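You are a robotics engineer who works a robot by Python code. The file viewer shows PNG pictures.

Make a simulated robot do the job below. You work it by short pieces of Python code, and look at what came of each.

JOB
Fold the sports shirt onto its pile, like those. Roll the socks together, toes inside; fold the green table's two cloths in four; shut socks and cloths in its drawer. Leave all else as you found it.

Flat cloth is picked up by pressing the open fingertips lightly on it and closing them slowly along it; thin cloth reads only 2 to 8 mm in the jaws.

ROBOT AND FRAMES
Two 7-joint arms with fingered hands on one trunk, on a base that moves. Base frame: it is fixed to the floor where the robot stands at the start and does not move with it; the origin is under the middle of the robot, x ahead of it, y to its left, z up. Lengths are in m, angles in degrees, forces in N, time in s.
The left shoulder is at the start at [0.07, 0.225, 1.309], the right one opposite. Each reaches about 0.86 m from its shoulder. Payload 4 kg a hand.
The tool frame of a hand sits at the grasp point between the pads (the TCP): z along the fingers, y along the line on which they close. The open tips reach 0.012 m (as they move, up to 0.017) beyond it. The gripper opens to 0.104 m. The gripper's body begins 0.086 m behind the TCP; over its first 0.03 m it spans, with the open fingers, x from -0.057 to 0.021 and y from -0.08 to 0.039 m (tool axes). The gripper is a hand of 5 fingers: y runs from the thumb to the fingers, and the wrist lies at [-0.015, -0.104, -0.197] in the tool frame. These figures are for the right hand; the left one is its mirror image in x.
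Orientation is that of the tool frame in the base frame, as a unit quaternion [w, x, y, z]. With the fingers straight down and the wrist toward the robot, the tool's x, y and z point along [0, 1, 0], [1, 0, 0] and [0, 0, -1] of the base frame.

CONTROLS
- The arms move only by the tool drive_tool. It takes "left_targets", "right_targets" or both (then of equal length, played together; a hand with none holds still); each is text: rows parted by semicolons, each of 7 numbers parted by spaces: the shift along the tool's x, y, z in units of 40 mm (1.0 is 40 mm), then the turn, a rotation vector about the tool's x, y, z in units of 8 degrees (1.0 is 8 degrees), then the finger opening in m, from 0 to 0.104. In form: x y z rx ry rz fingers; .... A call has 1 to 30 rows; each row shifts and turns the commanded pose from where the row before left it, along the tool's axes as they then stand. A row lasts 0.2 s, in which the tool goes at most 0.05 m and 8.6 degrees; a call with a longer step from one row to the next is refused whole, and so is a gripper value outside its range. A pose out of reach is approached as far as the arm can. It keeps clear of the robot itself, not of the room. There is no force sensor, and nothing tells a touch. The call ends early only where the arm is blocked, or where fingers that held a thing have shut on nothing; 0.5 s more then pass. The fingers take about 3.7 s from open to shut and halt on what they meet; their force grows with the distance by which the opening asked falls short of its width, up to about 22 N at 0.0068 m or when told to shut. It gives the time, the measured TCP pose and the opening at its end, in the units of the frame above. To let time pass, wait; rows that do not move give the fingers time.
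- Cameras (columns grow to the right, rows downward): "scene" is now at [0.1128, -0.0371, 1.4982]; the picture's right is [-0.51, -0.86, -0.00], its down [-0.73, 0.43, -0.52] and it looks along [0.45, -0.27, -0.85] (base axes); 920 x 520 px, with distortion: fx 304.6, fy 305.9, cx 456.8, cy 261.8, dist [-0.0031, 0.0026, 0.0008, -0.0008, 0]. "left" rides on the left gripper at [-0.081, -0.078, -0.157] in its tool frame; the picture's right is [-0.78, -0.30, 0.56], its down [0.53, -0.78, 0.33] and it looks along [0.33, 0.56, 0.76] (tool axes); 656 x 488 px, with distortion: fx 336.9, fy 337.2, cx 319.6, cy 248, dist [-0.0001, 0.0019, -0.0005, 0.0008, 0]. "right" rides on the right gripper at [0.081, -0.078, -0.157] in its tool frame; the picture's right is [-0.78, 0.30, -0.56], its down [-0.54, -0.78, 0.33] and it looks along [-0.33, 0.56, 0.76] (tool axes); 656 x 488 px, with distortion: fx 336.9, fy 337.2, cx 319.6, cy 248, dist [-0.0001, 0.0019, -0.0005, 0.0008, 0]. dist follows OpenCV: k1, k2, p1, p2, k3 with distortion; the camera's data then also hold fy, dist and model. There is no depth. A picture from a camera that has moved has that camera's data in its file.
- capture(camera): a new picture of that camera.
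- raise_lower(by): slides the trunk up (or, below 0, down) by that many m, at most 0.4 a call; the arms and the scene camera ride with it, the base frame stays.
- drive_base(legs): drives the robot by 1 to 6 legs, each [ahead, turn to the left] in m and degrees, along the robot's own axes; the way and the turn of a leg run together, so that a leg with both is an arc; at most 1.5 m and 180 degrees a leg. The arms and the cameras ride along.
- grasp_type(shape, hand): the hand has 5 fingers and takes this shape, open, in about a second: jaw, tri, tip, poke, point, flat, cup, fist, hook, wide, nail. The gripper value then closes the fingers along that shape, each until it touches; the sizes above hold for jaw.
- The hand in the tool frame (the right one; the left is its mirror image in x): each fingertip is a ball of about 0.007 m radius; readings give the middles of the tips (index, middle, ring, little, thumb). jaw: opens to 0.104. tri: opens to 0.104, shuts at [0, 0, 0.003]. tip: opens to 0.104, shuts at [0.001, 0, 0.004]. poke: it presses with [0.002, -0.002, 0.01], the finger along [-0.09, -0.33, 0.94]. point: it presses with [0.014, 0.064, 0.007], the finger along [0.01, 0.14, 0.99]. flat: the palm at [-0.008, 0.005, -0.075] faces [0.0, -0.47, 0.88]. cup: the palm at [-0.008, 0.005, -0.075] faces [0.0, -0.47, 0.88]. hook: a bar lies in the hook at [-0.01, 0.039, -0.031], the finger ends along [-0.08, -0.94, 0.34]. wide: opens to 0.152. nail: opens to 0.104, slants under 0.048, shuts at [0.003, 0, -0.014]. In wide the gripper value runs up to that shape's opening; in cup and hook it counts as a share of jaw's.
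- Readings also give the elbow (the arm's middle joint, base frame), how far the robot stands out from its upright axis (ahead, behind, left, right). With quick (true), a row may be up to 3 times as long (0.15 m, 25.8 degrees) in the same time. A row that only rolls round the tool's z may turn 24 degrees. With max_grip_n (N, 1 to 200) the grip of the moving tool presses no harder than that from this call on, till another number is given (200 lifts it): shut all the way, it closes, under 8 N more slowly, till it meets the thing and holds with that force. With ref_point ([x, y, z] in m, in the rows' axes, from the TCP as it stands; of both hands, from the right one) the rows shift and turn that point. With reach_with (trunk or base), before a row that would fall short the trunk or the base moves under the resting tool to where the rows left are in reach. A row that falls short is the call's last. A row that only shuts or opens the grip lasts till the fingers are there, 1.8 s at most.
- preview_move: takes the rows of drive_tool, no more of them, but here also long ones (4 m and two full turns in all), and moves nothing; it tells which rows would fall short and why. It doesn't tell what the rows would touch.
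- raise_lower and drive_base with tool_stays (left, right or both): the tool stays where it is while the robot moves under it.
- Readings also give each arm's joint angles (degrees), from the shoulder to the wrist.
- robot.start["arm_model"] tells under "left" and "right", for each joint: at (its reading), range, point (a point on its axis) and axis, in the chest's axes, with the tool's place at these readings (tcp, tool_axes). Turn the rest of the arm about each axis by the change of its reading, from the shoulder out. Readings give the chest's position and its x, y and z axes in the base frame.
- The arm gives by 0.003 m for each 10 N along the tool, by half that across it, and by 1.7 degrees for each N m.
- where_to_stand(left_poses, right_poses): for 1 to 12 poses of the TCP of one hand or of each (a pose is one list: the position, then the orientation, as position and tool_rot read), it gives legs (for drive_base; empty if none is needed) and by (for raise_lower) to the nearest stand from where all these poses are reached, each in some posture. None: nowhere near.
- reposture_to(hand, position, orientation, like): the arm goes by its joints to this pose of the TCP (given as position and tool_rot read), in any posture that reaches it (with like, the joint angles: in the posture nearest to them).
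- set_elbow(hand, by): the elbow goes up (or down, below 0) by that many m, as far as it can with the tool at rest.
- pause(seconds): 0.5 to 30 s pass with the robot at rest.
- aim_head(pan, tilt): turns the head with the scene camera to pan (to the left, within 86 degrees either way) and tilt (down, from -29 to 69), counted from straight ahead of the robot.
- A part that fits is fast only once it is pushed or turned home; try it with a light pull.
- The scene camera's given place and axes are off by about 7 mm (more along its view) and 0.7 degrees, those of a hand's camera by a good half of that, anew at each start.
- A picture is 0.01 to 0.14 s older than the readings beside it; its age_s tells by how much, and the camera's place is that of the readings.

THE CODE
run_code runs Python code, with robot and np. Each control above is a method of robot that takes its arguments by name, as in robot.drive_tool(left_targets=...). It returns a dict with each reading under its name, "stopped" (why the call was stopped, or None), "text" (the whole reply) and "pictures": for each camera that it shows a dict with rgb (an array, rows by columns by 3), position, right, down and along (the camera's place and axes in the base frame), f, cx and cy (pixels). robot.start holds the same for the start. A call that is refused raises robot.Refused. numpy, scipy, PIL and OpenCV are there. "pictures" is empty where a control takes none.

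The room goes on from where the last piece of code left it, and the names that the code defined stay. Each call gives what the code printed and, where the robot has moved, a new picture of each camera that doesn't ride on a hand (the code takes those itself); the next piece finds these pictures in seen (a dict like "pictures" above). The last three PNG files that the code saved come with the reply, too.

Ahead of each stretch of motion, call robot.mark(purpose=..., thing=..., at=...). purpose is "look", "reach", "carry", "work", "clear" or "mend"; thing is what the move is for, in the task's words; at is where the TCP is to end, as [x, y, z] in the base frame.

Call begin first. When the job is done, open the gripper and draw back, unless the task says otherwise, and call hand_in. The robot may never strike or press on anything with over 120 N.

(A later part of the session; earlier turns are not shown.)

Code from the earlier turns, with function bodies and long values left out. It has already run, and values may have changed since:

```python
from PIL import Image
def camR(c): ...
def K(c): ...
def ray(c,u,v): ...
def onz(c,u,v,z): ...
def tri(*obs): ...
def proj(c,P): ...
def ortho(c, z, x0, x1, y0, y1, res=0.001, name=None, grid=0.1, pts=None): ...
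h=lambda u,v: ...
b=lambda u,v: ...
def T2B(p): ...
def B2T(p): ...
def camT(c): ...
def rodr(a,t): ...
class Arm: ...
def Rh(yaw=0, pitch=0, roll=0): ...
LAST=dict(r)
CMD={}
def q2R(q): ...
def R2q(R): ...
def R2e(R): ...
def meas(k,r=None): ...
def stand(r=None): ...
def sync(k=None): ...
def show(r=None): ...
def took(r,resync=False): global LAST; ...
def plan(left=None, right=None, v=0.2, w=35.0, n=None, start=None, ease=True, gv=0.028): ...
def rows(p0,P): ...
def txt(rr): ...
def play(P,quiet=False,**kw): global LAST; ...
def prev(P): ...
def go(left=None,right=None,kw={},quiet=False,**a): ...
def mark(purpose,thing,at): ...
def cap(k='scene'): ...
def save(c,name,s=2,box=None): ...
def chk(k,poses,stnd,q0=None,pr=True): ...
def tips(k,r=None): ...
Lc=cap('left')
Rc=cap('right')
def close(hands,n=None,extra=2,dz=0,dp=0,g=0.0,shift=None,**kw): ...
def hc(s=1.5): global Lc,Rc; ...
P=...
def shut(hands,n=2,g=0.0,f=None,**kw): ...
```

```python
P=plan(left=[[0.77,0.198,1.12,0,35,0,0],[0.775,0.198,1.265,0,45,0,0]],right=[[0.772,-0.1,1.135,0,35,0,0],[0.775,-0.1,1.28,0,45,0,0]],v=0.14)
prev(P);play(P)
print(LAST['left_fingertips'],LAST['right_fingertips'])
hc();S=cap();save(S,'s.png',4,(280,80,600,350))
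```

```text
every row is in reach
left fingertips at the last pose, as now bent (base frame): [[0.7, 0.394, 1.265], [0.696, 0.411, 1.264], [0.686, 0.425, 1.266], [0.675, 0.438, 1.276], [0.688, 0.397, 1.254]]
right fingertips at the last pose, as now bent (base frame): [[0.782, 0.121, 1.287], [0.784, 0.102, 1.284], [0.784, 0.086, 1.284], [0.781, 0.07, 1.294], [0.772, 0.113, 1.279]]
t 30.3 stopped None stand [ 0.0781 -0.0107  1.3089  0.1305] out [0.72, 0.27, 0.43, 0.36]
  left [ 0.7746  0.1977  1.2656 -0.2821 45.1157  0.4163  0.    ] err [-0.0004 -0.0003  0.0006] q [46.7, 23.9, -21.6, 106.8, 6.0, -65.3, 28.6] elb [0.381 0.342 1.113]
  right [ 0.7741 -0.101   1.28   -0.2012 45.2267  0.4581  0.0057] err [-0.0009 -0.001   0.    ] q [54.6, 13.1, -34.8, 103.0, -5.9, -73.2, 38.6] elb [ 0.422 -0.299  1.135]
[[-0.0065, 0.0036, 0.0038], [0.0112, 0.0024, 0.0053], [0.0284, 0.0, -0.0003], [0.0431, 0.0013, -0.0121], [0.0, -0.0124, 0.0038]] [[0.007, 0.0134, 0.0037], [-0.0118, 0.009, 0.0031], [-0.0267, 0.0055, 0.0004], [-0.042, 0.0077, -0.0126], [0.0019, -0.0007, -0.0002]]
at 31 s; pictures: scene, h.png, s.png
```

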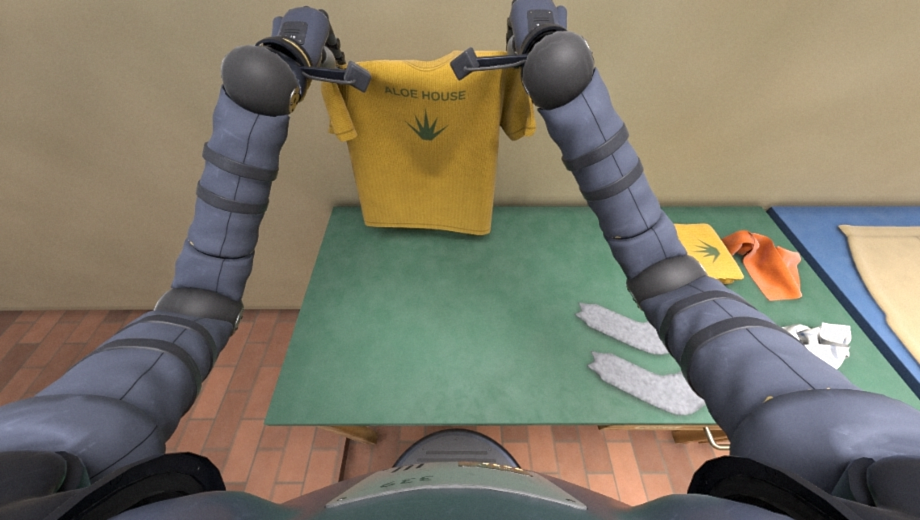

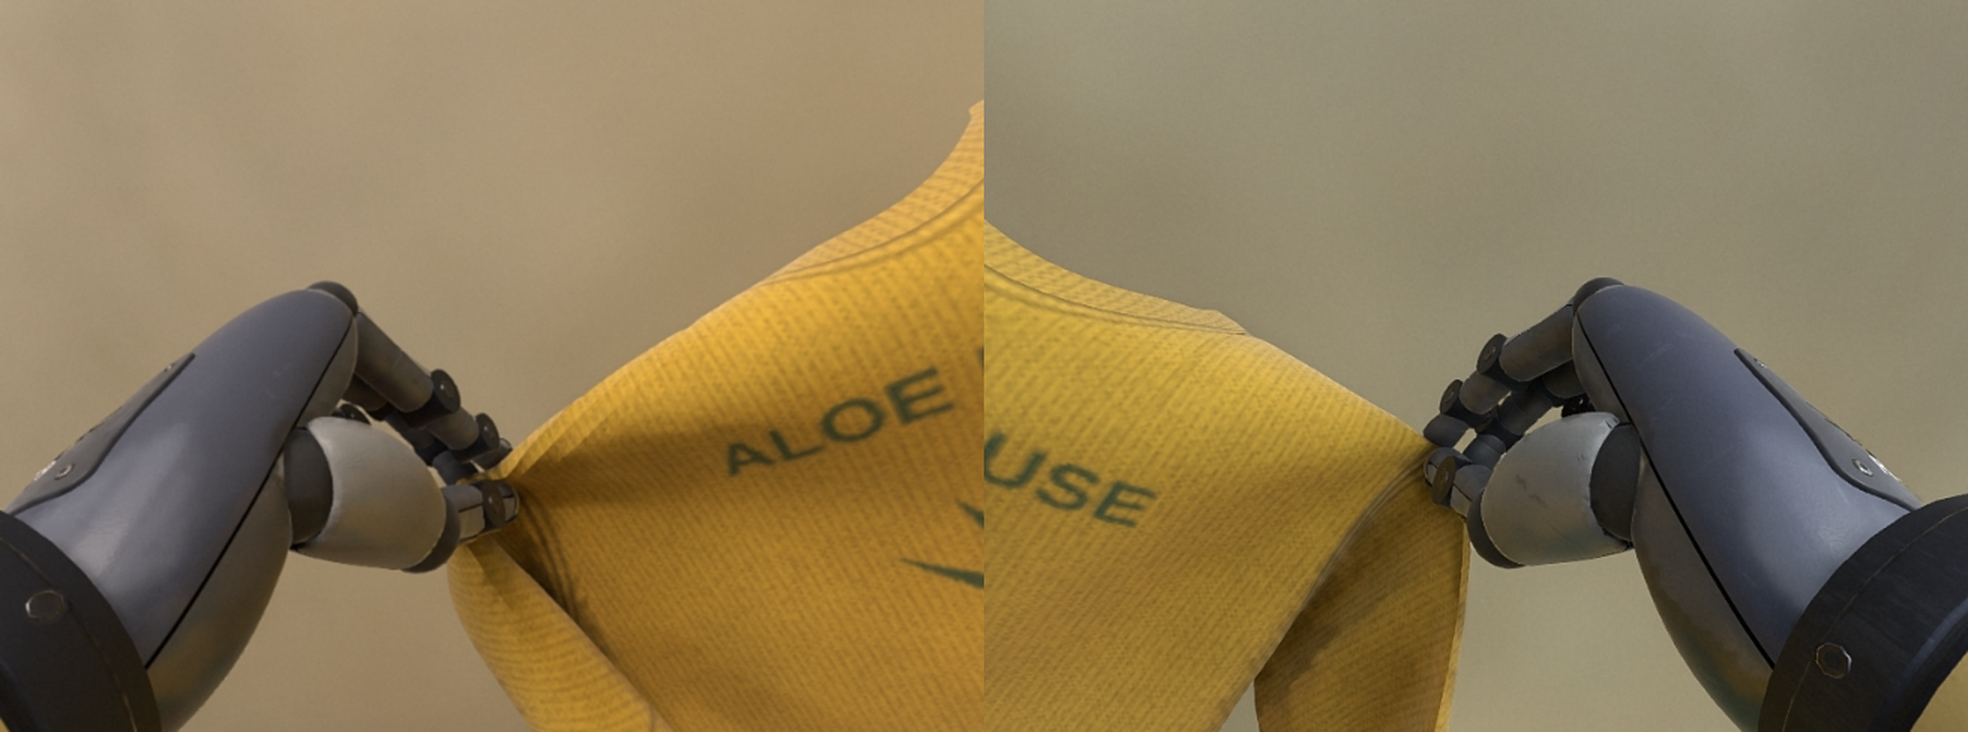

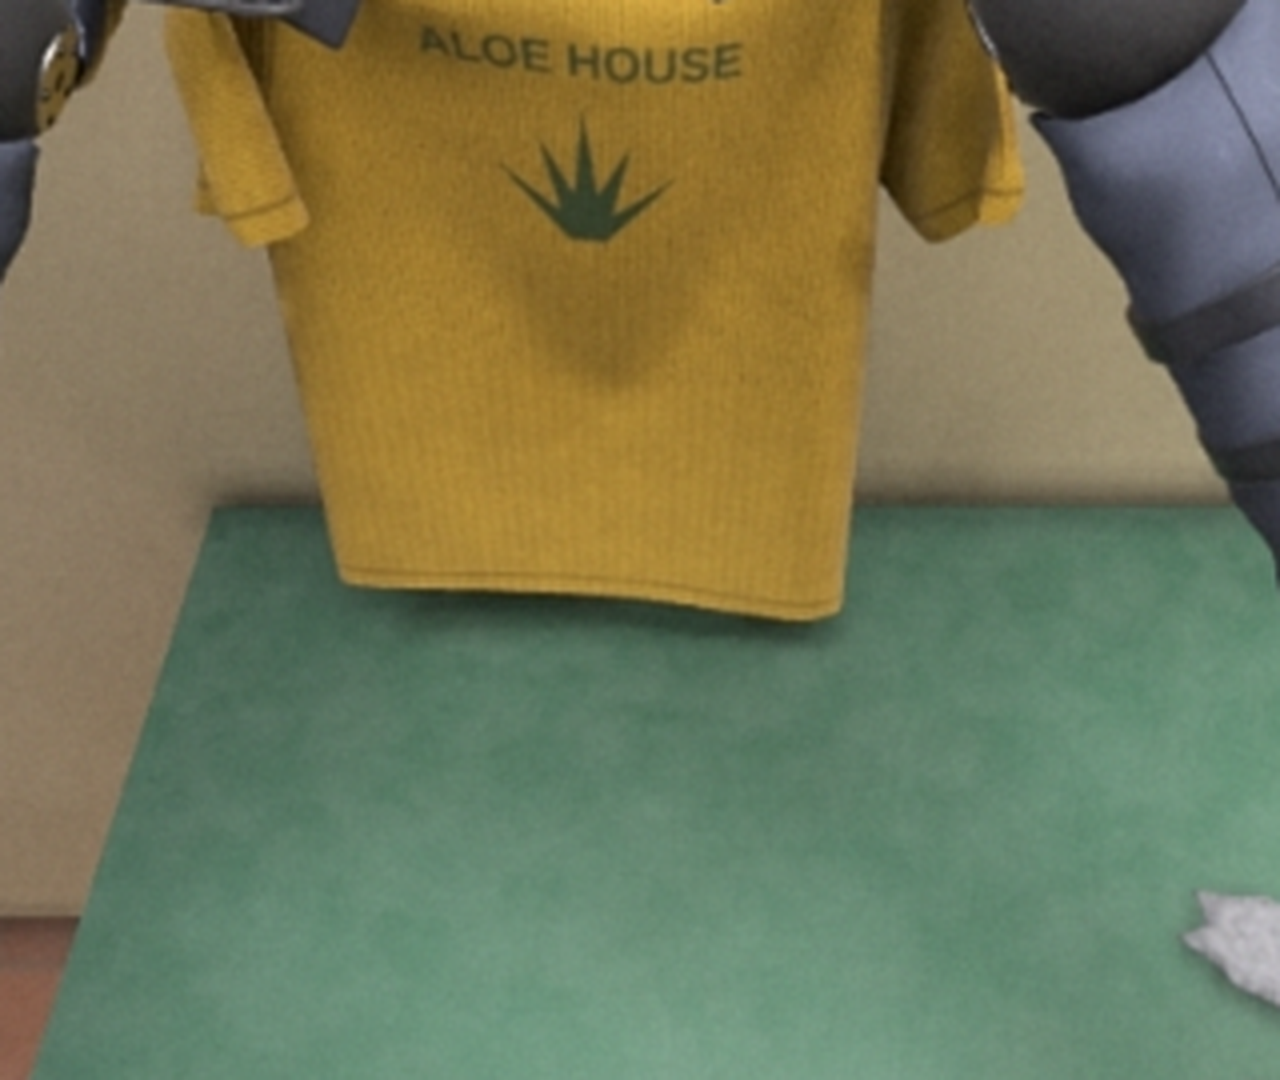

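```python
mark('work','sports shirt',[0.62,-0.11,1.08])
P=plan(left=[[0.805,0.195,1.255,-15,35,0,0],[0.77,0.19,1.21,-30,28,0,0],[0.70,0.188,1.14,-40,20,0,0],[0.63,0.186,1.07,-45,10,0,0]],
       right=[[0.805,-0.103,1.275,0,35,0,0],[0.767,-0.108,1.23,5,28,0,0],[0.693,-0.11,1.155,10,20,0,0],[0.62,-0.112,1.08,15,10,0,0]],v=0.13,w=30)
print(len(P['left']));prev(P)
P2=plan(start={k:P[k][-1] for k in P},left=[[0.5,0.184,0.94,-35,-5,0,0],[0.40,0.182,0.85,-25,-18,0,0],[0.365,0.182,0.825,-20,-25,0,0]],right=[[0.485,-0.114,0.945,15,-5,0,0],[0.383,-0.116,0.85,15,-18,0,0],[0.345,-0.116,0.825,15,-25,0,0]],v=0.13)
prev({k:np.vstack([P[k],P2[k]]) for k in P})
```

```text
16
every row is in reach
left fingertips at the last pose, as now bent (base frame): [[0.557, 0.341, 1.067], [0.566, 0.356, 1.066], [0.571, 0.372, 1.071], [0.578, 0.386, 1.083], [0.547, 0.353, 1.064]]
right fingertips at the last pose, as now bent (base frame): [[0.635, 0.071, 1.078], [0.641, 0.054, 1.078], [0.646, 0.038, 1.081], [0.653, 0.025, 1.093], [0.625, 0.06, 1.08]]
every row is in reach
left fingertips at the last pose, as now bent (base frame): [[0.303, 0.267, 0.82], [0.304, 0.284, 0.819], [0.305, 0.301, 0.825], [0.313, 0.315, 0.835], [0.29, 0.274, 0.827]]
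right fingertips at the last pose, as now bent (base frame): [[0.369, -0.007, 0.815], [0.375, -0.024, 0.817], [0.382, -0.039, 0.821], [0.396, -0.048, 0.831], [0.362, -0.017, 0.824]]
at 31 s; pictures: scene
```

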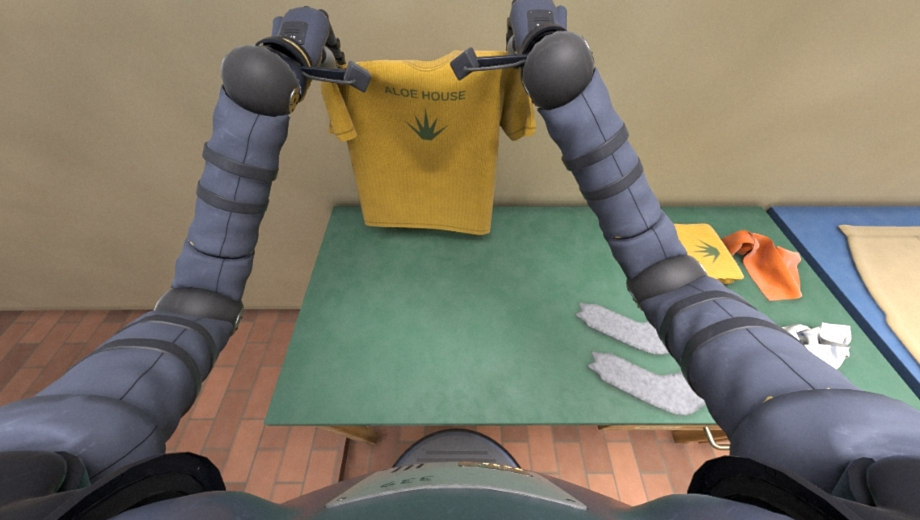

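```python
play(P)
hc();S=cap();save(S,'s.png',4,(280,100,600,370))
```

```text
t 36.4 stopped None stand [ 0.0779 -0.0107  1.309   0.1305] out [0.6, 0.27, 0.53, 0.43]
  left [  0.6304   0.1856   1.0704 -44.9685  10.1897   0.155    0.    ] err [ 0.0004 -0.0004  0.0004] q [34.3, 43.7, -24.6, 108.0, 65.9, -70.1, -10.6] elb [0.299 0.437 1.117]
  right [ 0.6199 -0.1121  1.0799 14.9072 10.1045  0.357   0.0057] err [-0.0001 -0.0001 -0.0001] q [36.4, 25.4, -34.9, 120.2, 22.7, -89.4, 32.2] elb [ 0.341 -0.366  1.075]
at 37 s; pictures: scene, h.png, s.png
```

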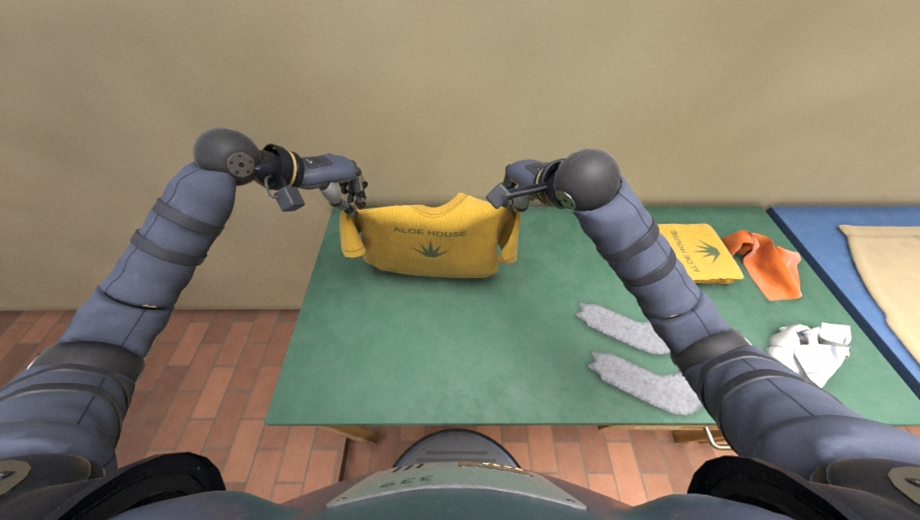

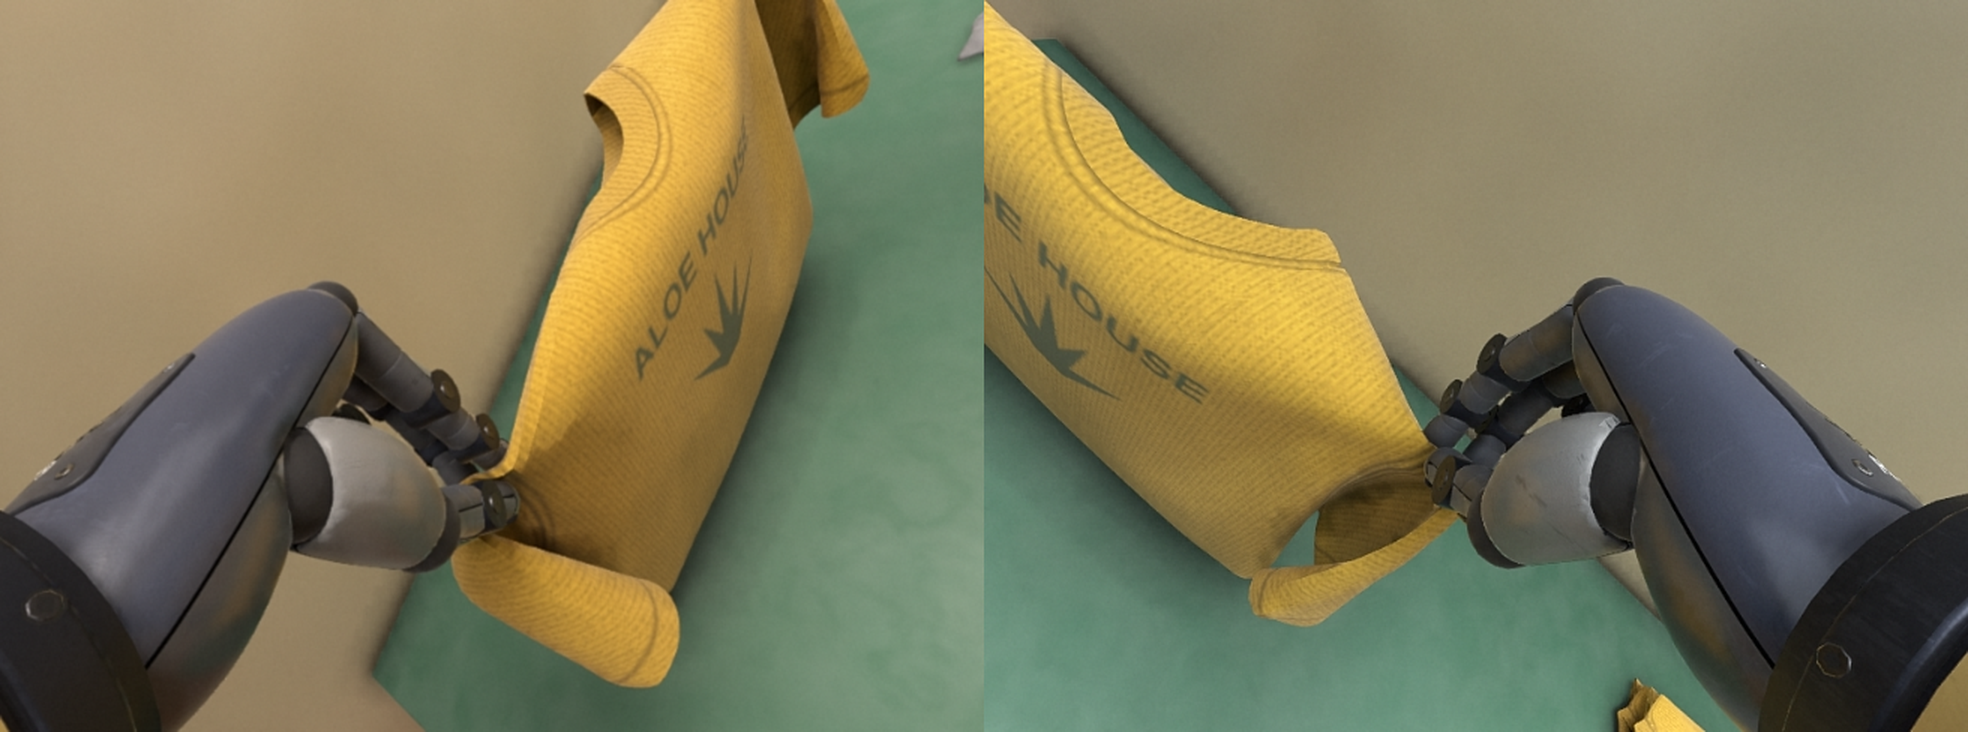

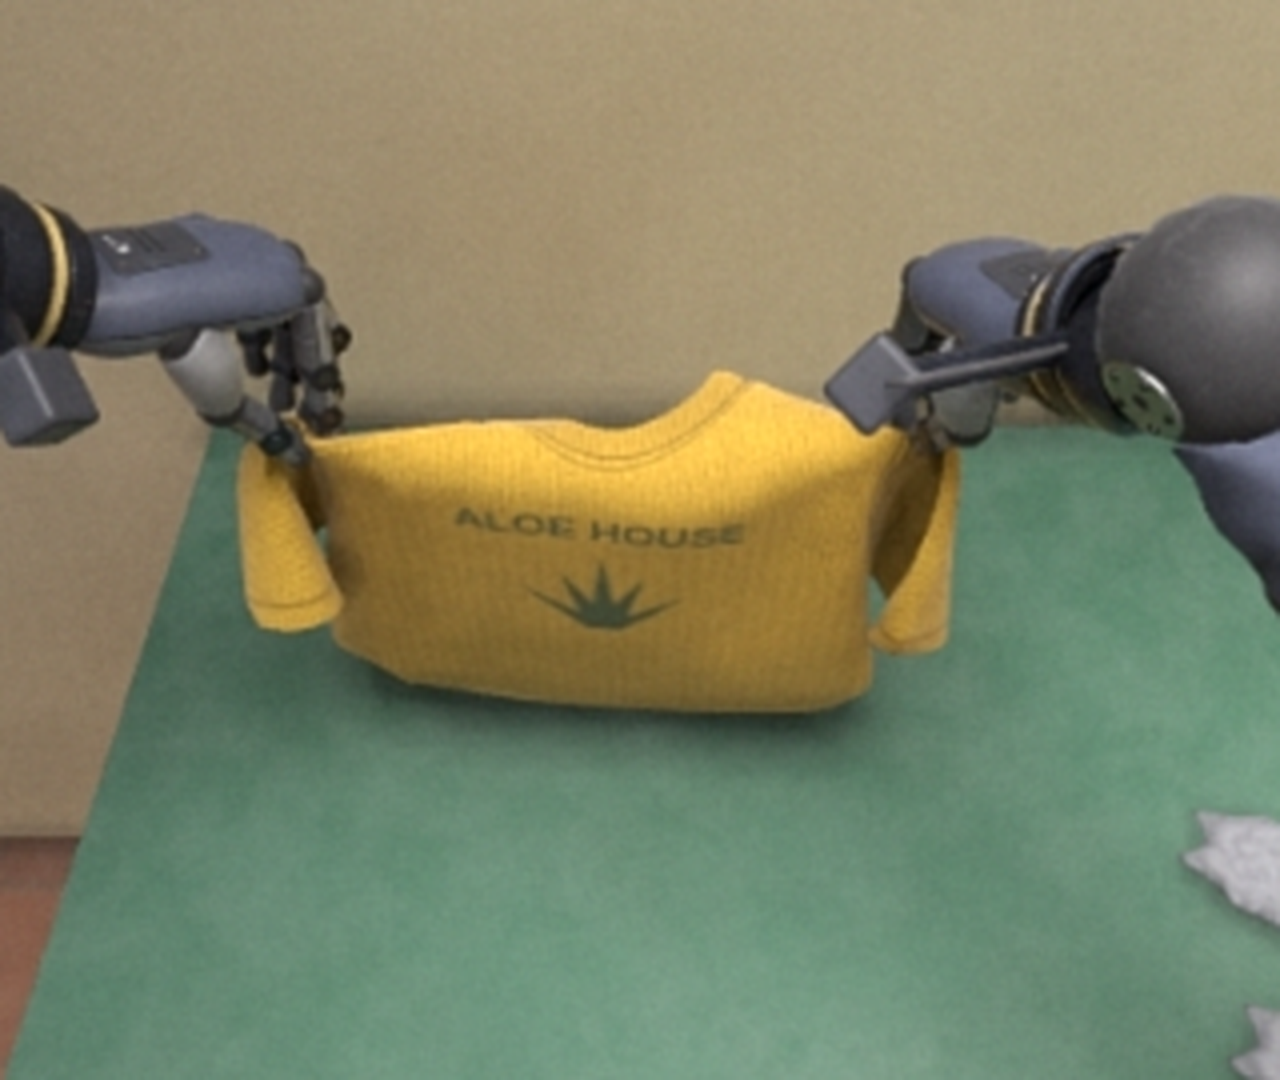

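```python
mark('work','sports shirt',[0.345,-0.116,0.825])
P2=plan(left=[[0.5,0.184,0.945,-30,-5,5,0],[0.405,0.182,0.86,-15,-18,10,0],[0.365,0.182,0.825,-10,-25,10,0]],right=[[0.485,-0.114,0.95,15,-5,-5,0],[0.388,-0.116,0.86,12,-18,-10,0],[0.345,-0.116,0.825,10,-25,-10,0]],v=0.13)
r=prev(P2)
if 'every row' in r['text']:
    play(P2)
    hc();S=cap();save(S,'s.png',4,(260,200,600,470))
```

```text
every row is in reach
left fingertips at the last pose, as now bent (base frame): [[0.304, 0.268, 0.82], [0.304, 0.285, 0.822], [0.302, 0.301, 0.83], [0.309, 0.314, 0.842], [0.29, 0.273, 0.827]]
right fingertips at the last pose, as now bent (base frame): [[0.369, -0.009, 0.814], [0.375, -0.026, 0.819], [0.382, -0.039, 0.826], [0.394, -0.047, 0.838], [0.362, -0.017, 0.824]]
t 40.9 stopped None stand [ 0.0782 -0.0108  1.3096  0.1305] out [0.36, 0.27, 0.49, 0.44]
  left [  0.3658   0.1814   0.825   -9.9881 -24.9704   9.8944   0.    ] err [ 0.0008 -0.0006 -0.    ] q [-1.6, 37.5, -42.9, 124.2, 11.1, -91.0, 36.3] elb [0.153 0.405 1.039]
  right [  0.3452  -0.1154   0.8236  10.1396 -24.8306  -9.8404   0.0055] err [ 0.0002  0.0006 -0.0014] q [5.3, 27.5, -57.9, 121.6, 4.1, -98.5, 46.1] elb [ 0.187 -0.373  1.011]
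at 41 s; pictures: scene, h.png, s.png
```

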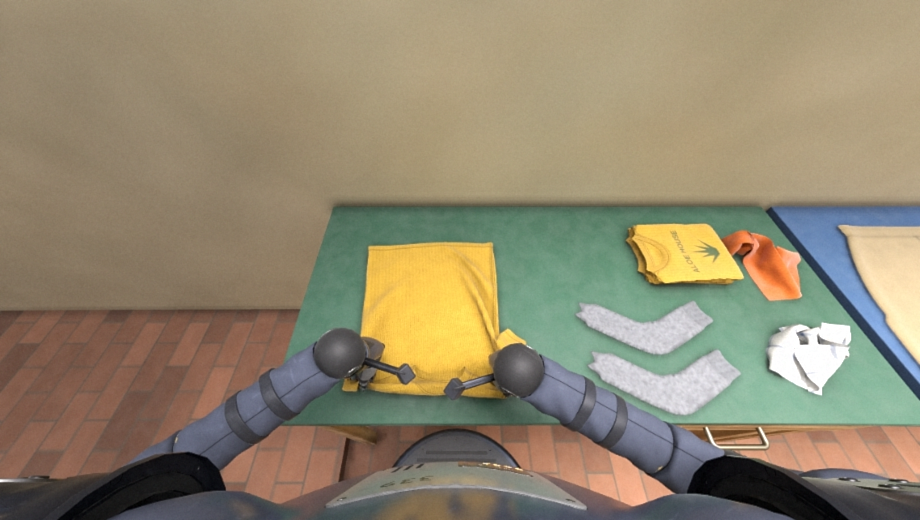

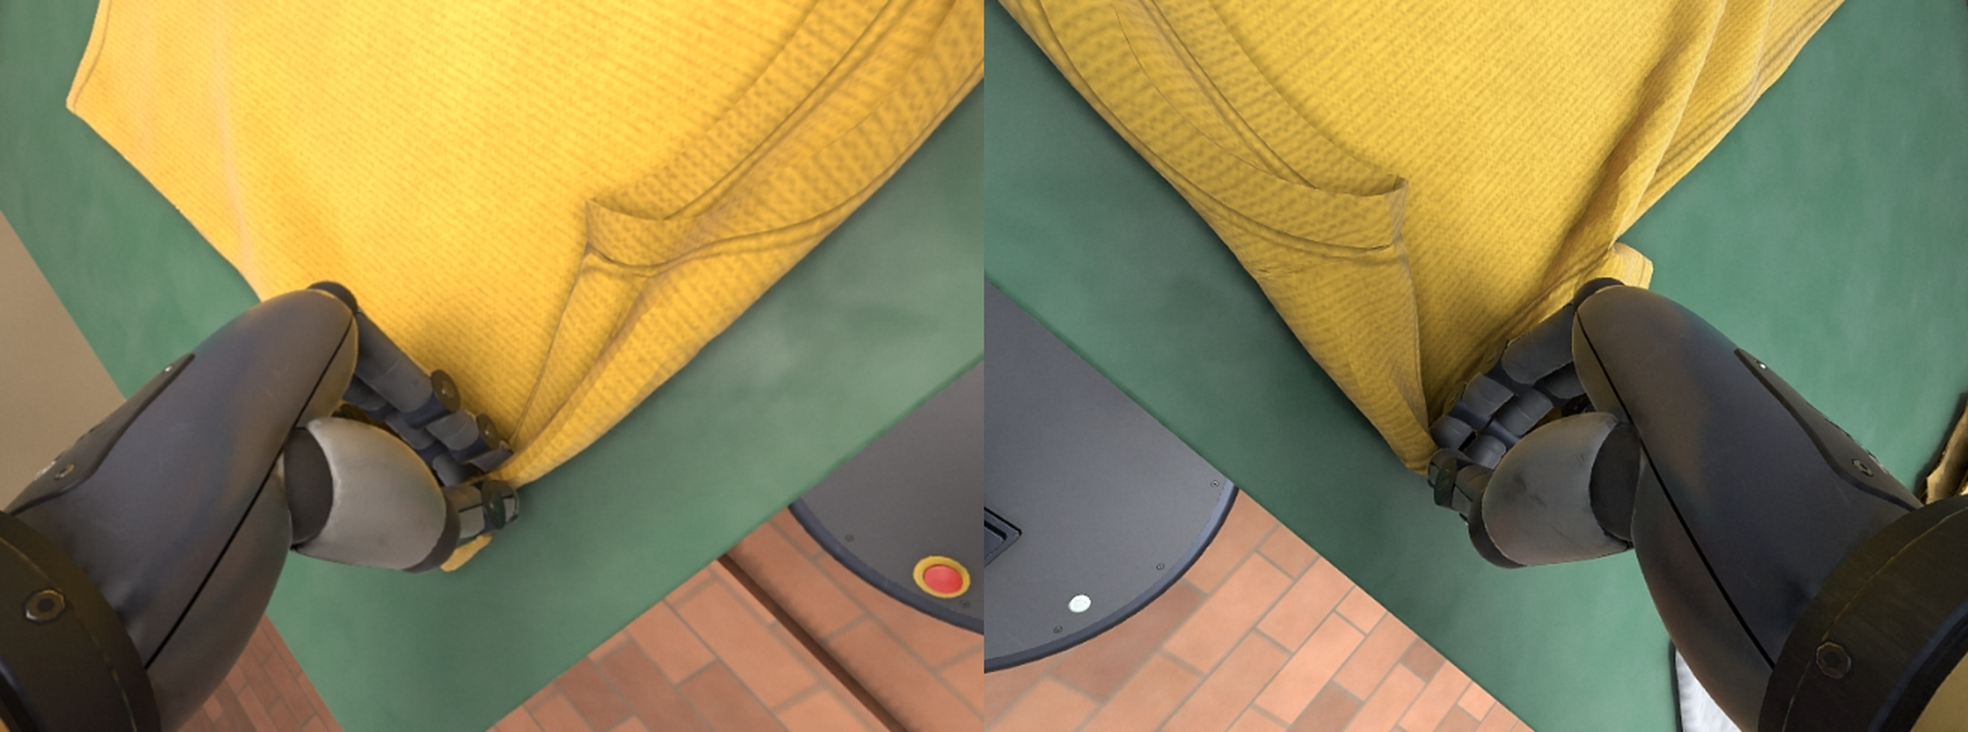

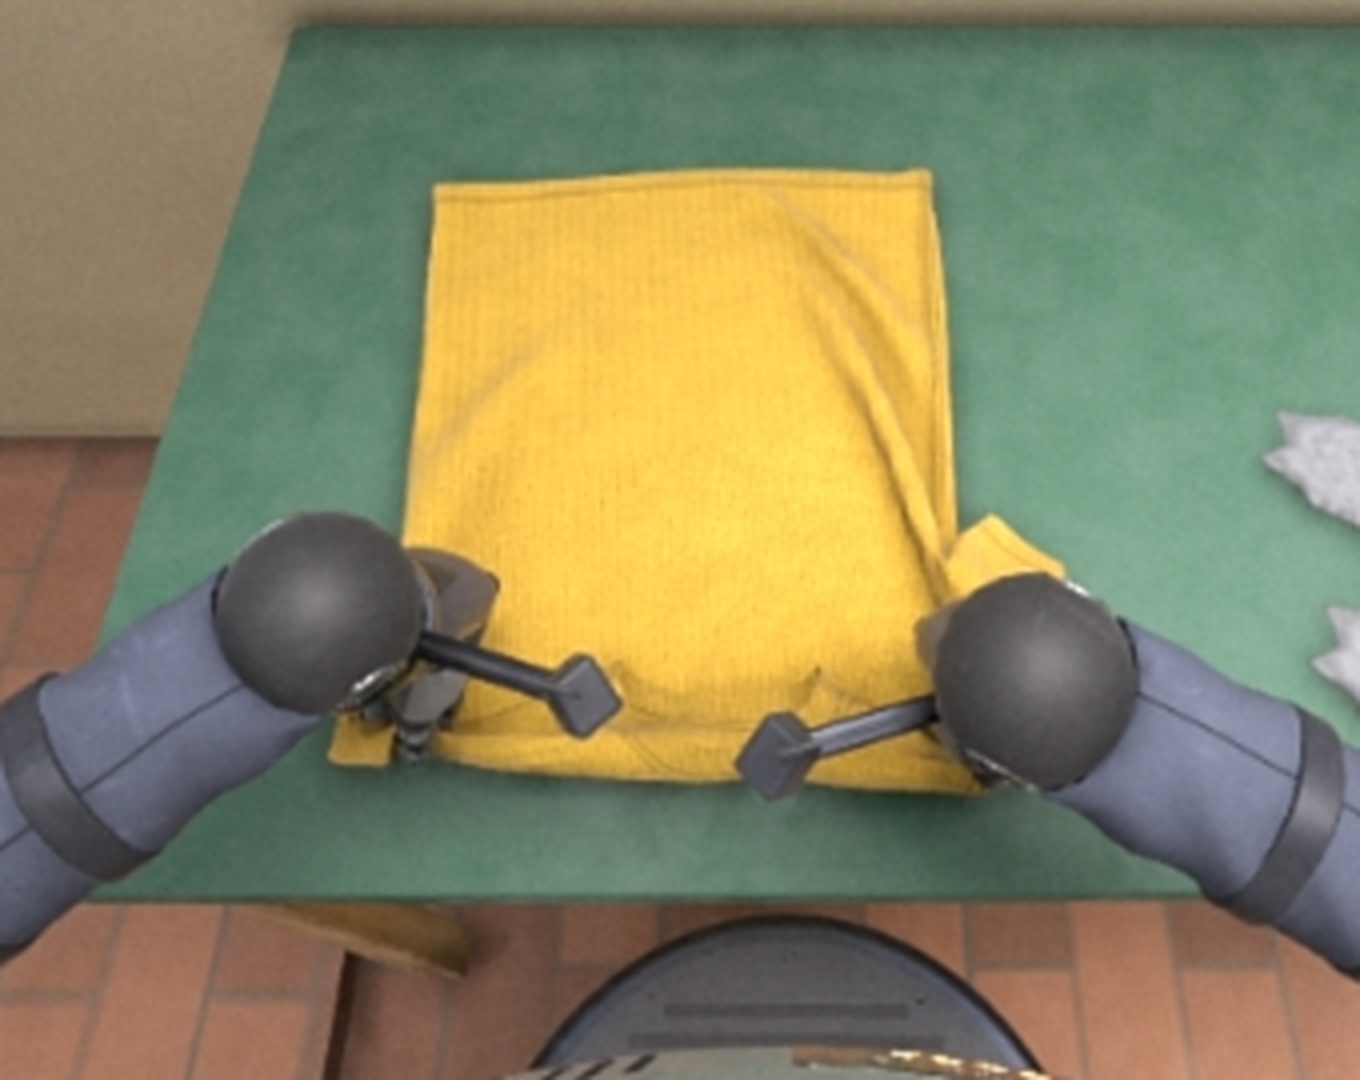

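```python
mark('clear','sports shirt',[0.42,-0.24,0.92])
P=plan(left=[[0.36,0.184,0.83,-10,-25,10,0.03],[0.36,0.20,0.87,-20,-15,5,0.04],[0.42,0.30,0.92,-45,0,0,0.046]],right=[[0.34,-0.118,0.83,10,-25,-10,0.03],[0.34,-0.135,0.87,20,-15,-5,0.04],[0.42,-0.24,0.92,45,0,0,0.046]],v=0.15)
for k in P: P[k][:,6]=np.maximum(P[k][:,6],0.03)
r=prev(P)
if 'every row' in r['text']:
    play(P)
    hc();S=cap();ortho(S,0.803,0.25,0.85,-0.35,0.42,res=0.0006,name='o.png',grid=0.05)
```

```text
every row is in reach
left fingertips at the last pose, as now bent (base frame): [[0.323, 0.395, 0.916], [0.332, 0.41, 0.916], [0.338, 0.426, 0.92], [0.347, 0.438, 0.932], [0.314, 0.407, 0.916]]
right fingertips at the last pose, as now bent (base frame): [[0.471, -0.105, 0.915], [0.483, -0.116, 0.916], [0.495, -0.126, 0.919], [0.509, -0.132, 0.931], [0.468, -0.118, 0.919]]
t 45.5 stopped None stand [ 0.0781 -0.0107  1.3099  0.129 ] out [0.41, 0.27, 0.62, 0.62]
  left [  0.4205   0.2998   0.9203 -44.9303   0.0989  -0.0579   0.0435] err [ 0.0005 -0.0002  0.0003] q [-13.3, 90.5, -29.5, 125.0, 65.5, -18.8, -4.2] elb [0.161 0.545 1.299]
  right [ 0.4202 -0.2405  0.9189 44.9654  0.0291 -0.1109  0.0449] err [ 0.0002 -0.0005 -0.0011] q [8.8, 76.9, -48.2, 131.9, 42.4, -35.9, 16.1] elb [ 0.176 -0.554  1.223]
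at 45 s; pictures: scene, h.png, o.png
```

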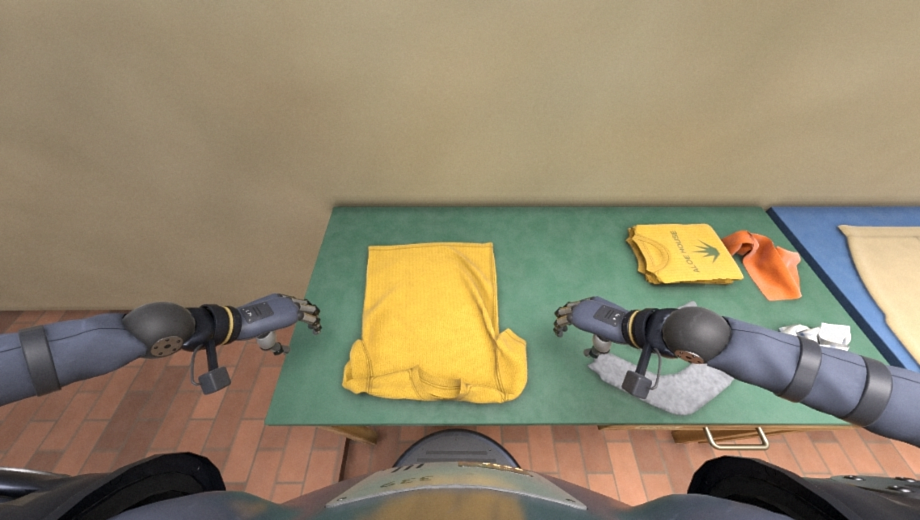

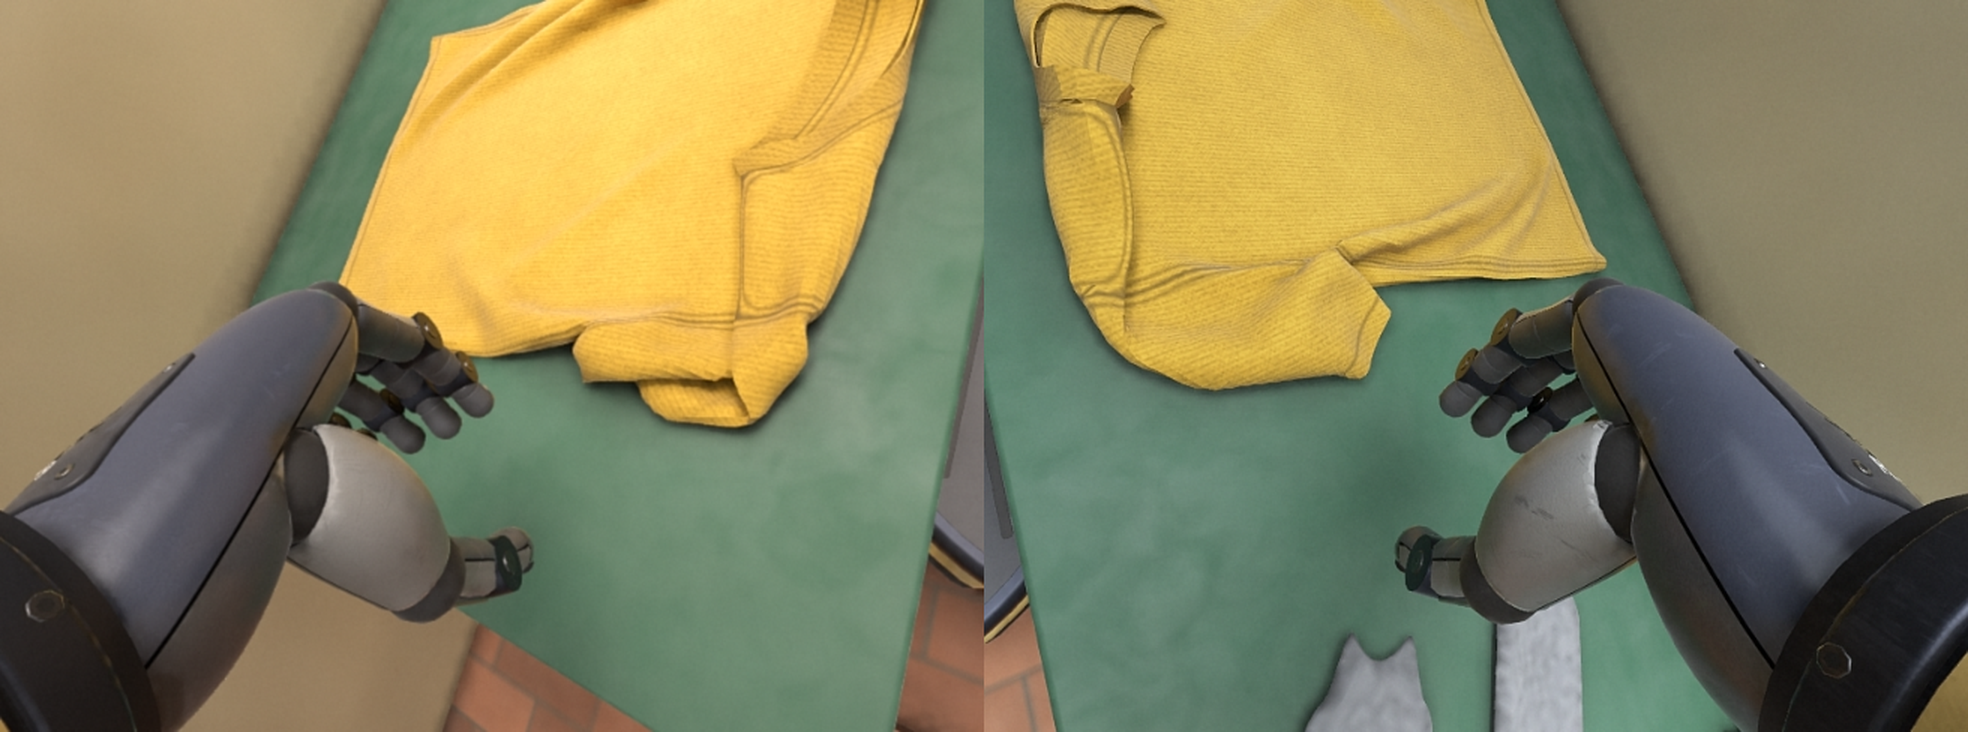

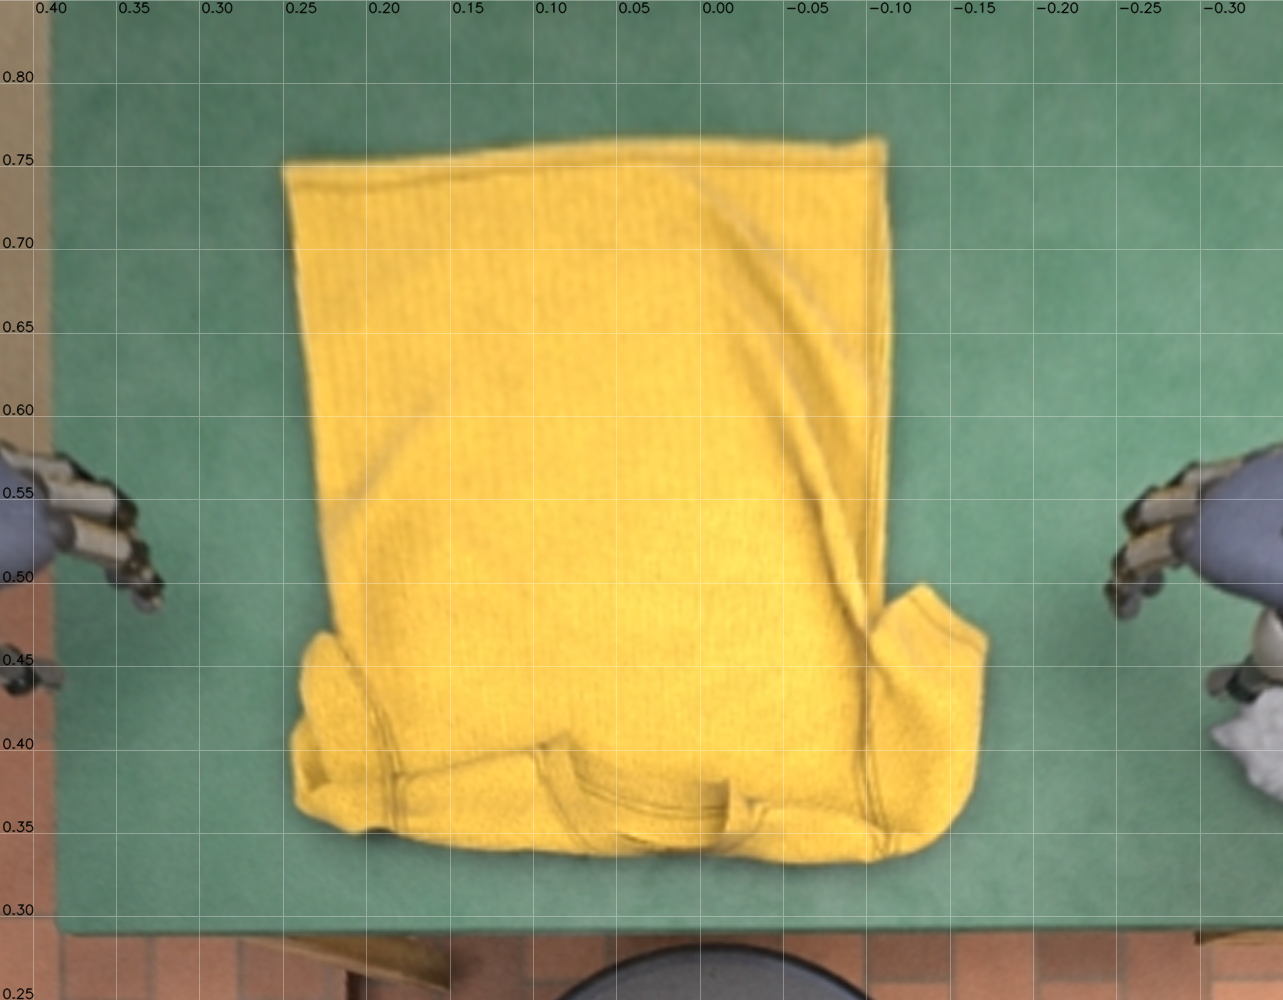

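```python
def hp(x,y,s=1.5):
    c=Lc if x<656*s else Rc
    if x>=656*s: x-=656*s
    return (c,(x+.5)/s-.5,(y+.5)/s-.5)
print('L neck tip',tri(hp(734,160),hp(1164,18)))
print('R hem corner',tri(hp(432,38),hp(1604,264)))
save(Lc,'l.png',4,(350,0,656,320));save(Rc,'r.png',4,(0,0,310,300))
a=ortho(Lc,0.805,0.28,0.58,-0.22,0.32,res=0.0004,grid=0.05);b_=ortho(Rc,0.805,0.28,0.58,-0.22,0.32,res=0.0004,grid=0.05)
Image.fromarray(np.vstack([a,b_])).save('o.png')
```

```text
L neck tip (array([0.4039, 0.0797, 0.8034]), [0.0016, 0.0016])
R hem corner (array([ 0.7526, -0.1071,  0.8072]), [0.0034, 0.0034])
at 45 s; pictures: l.png, r.png, o.png
```

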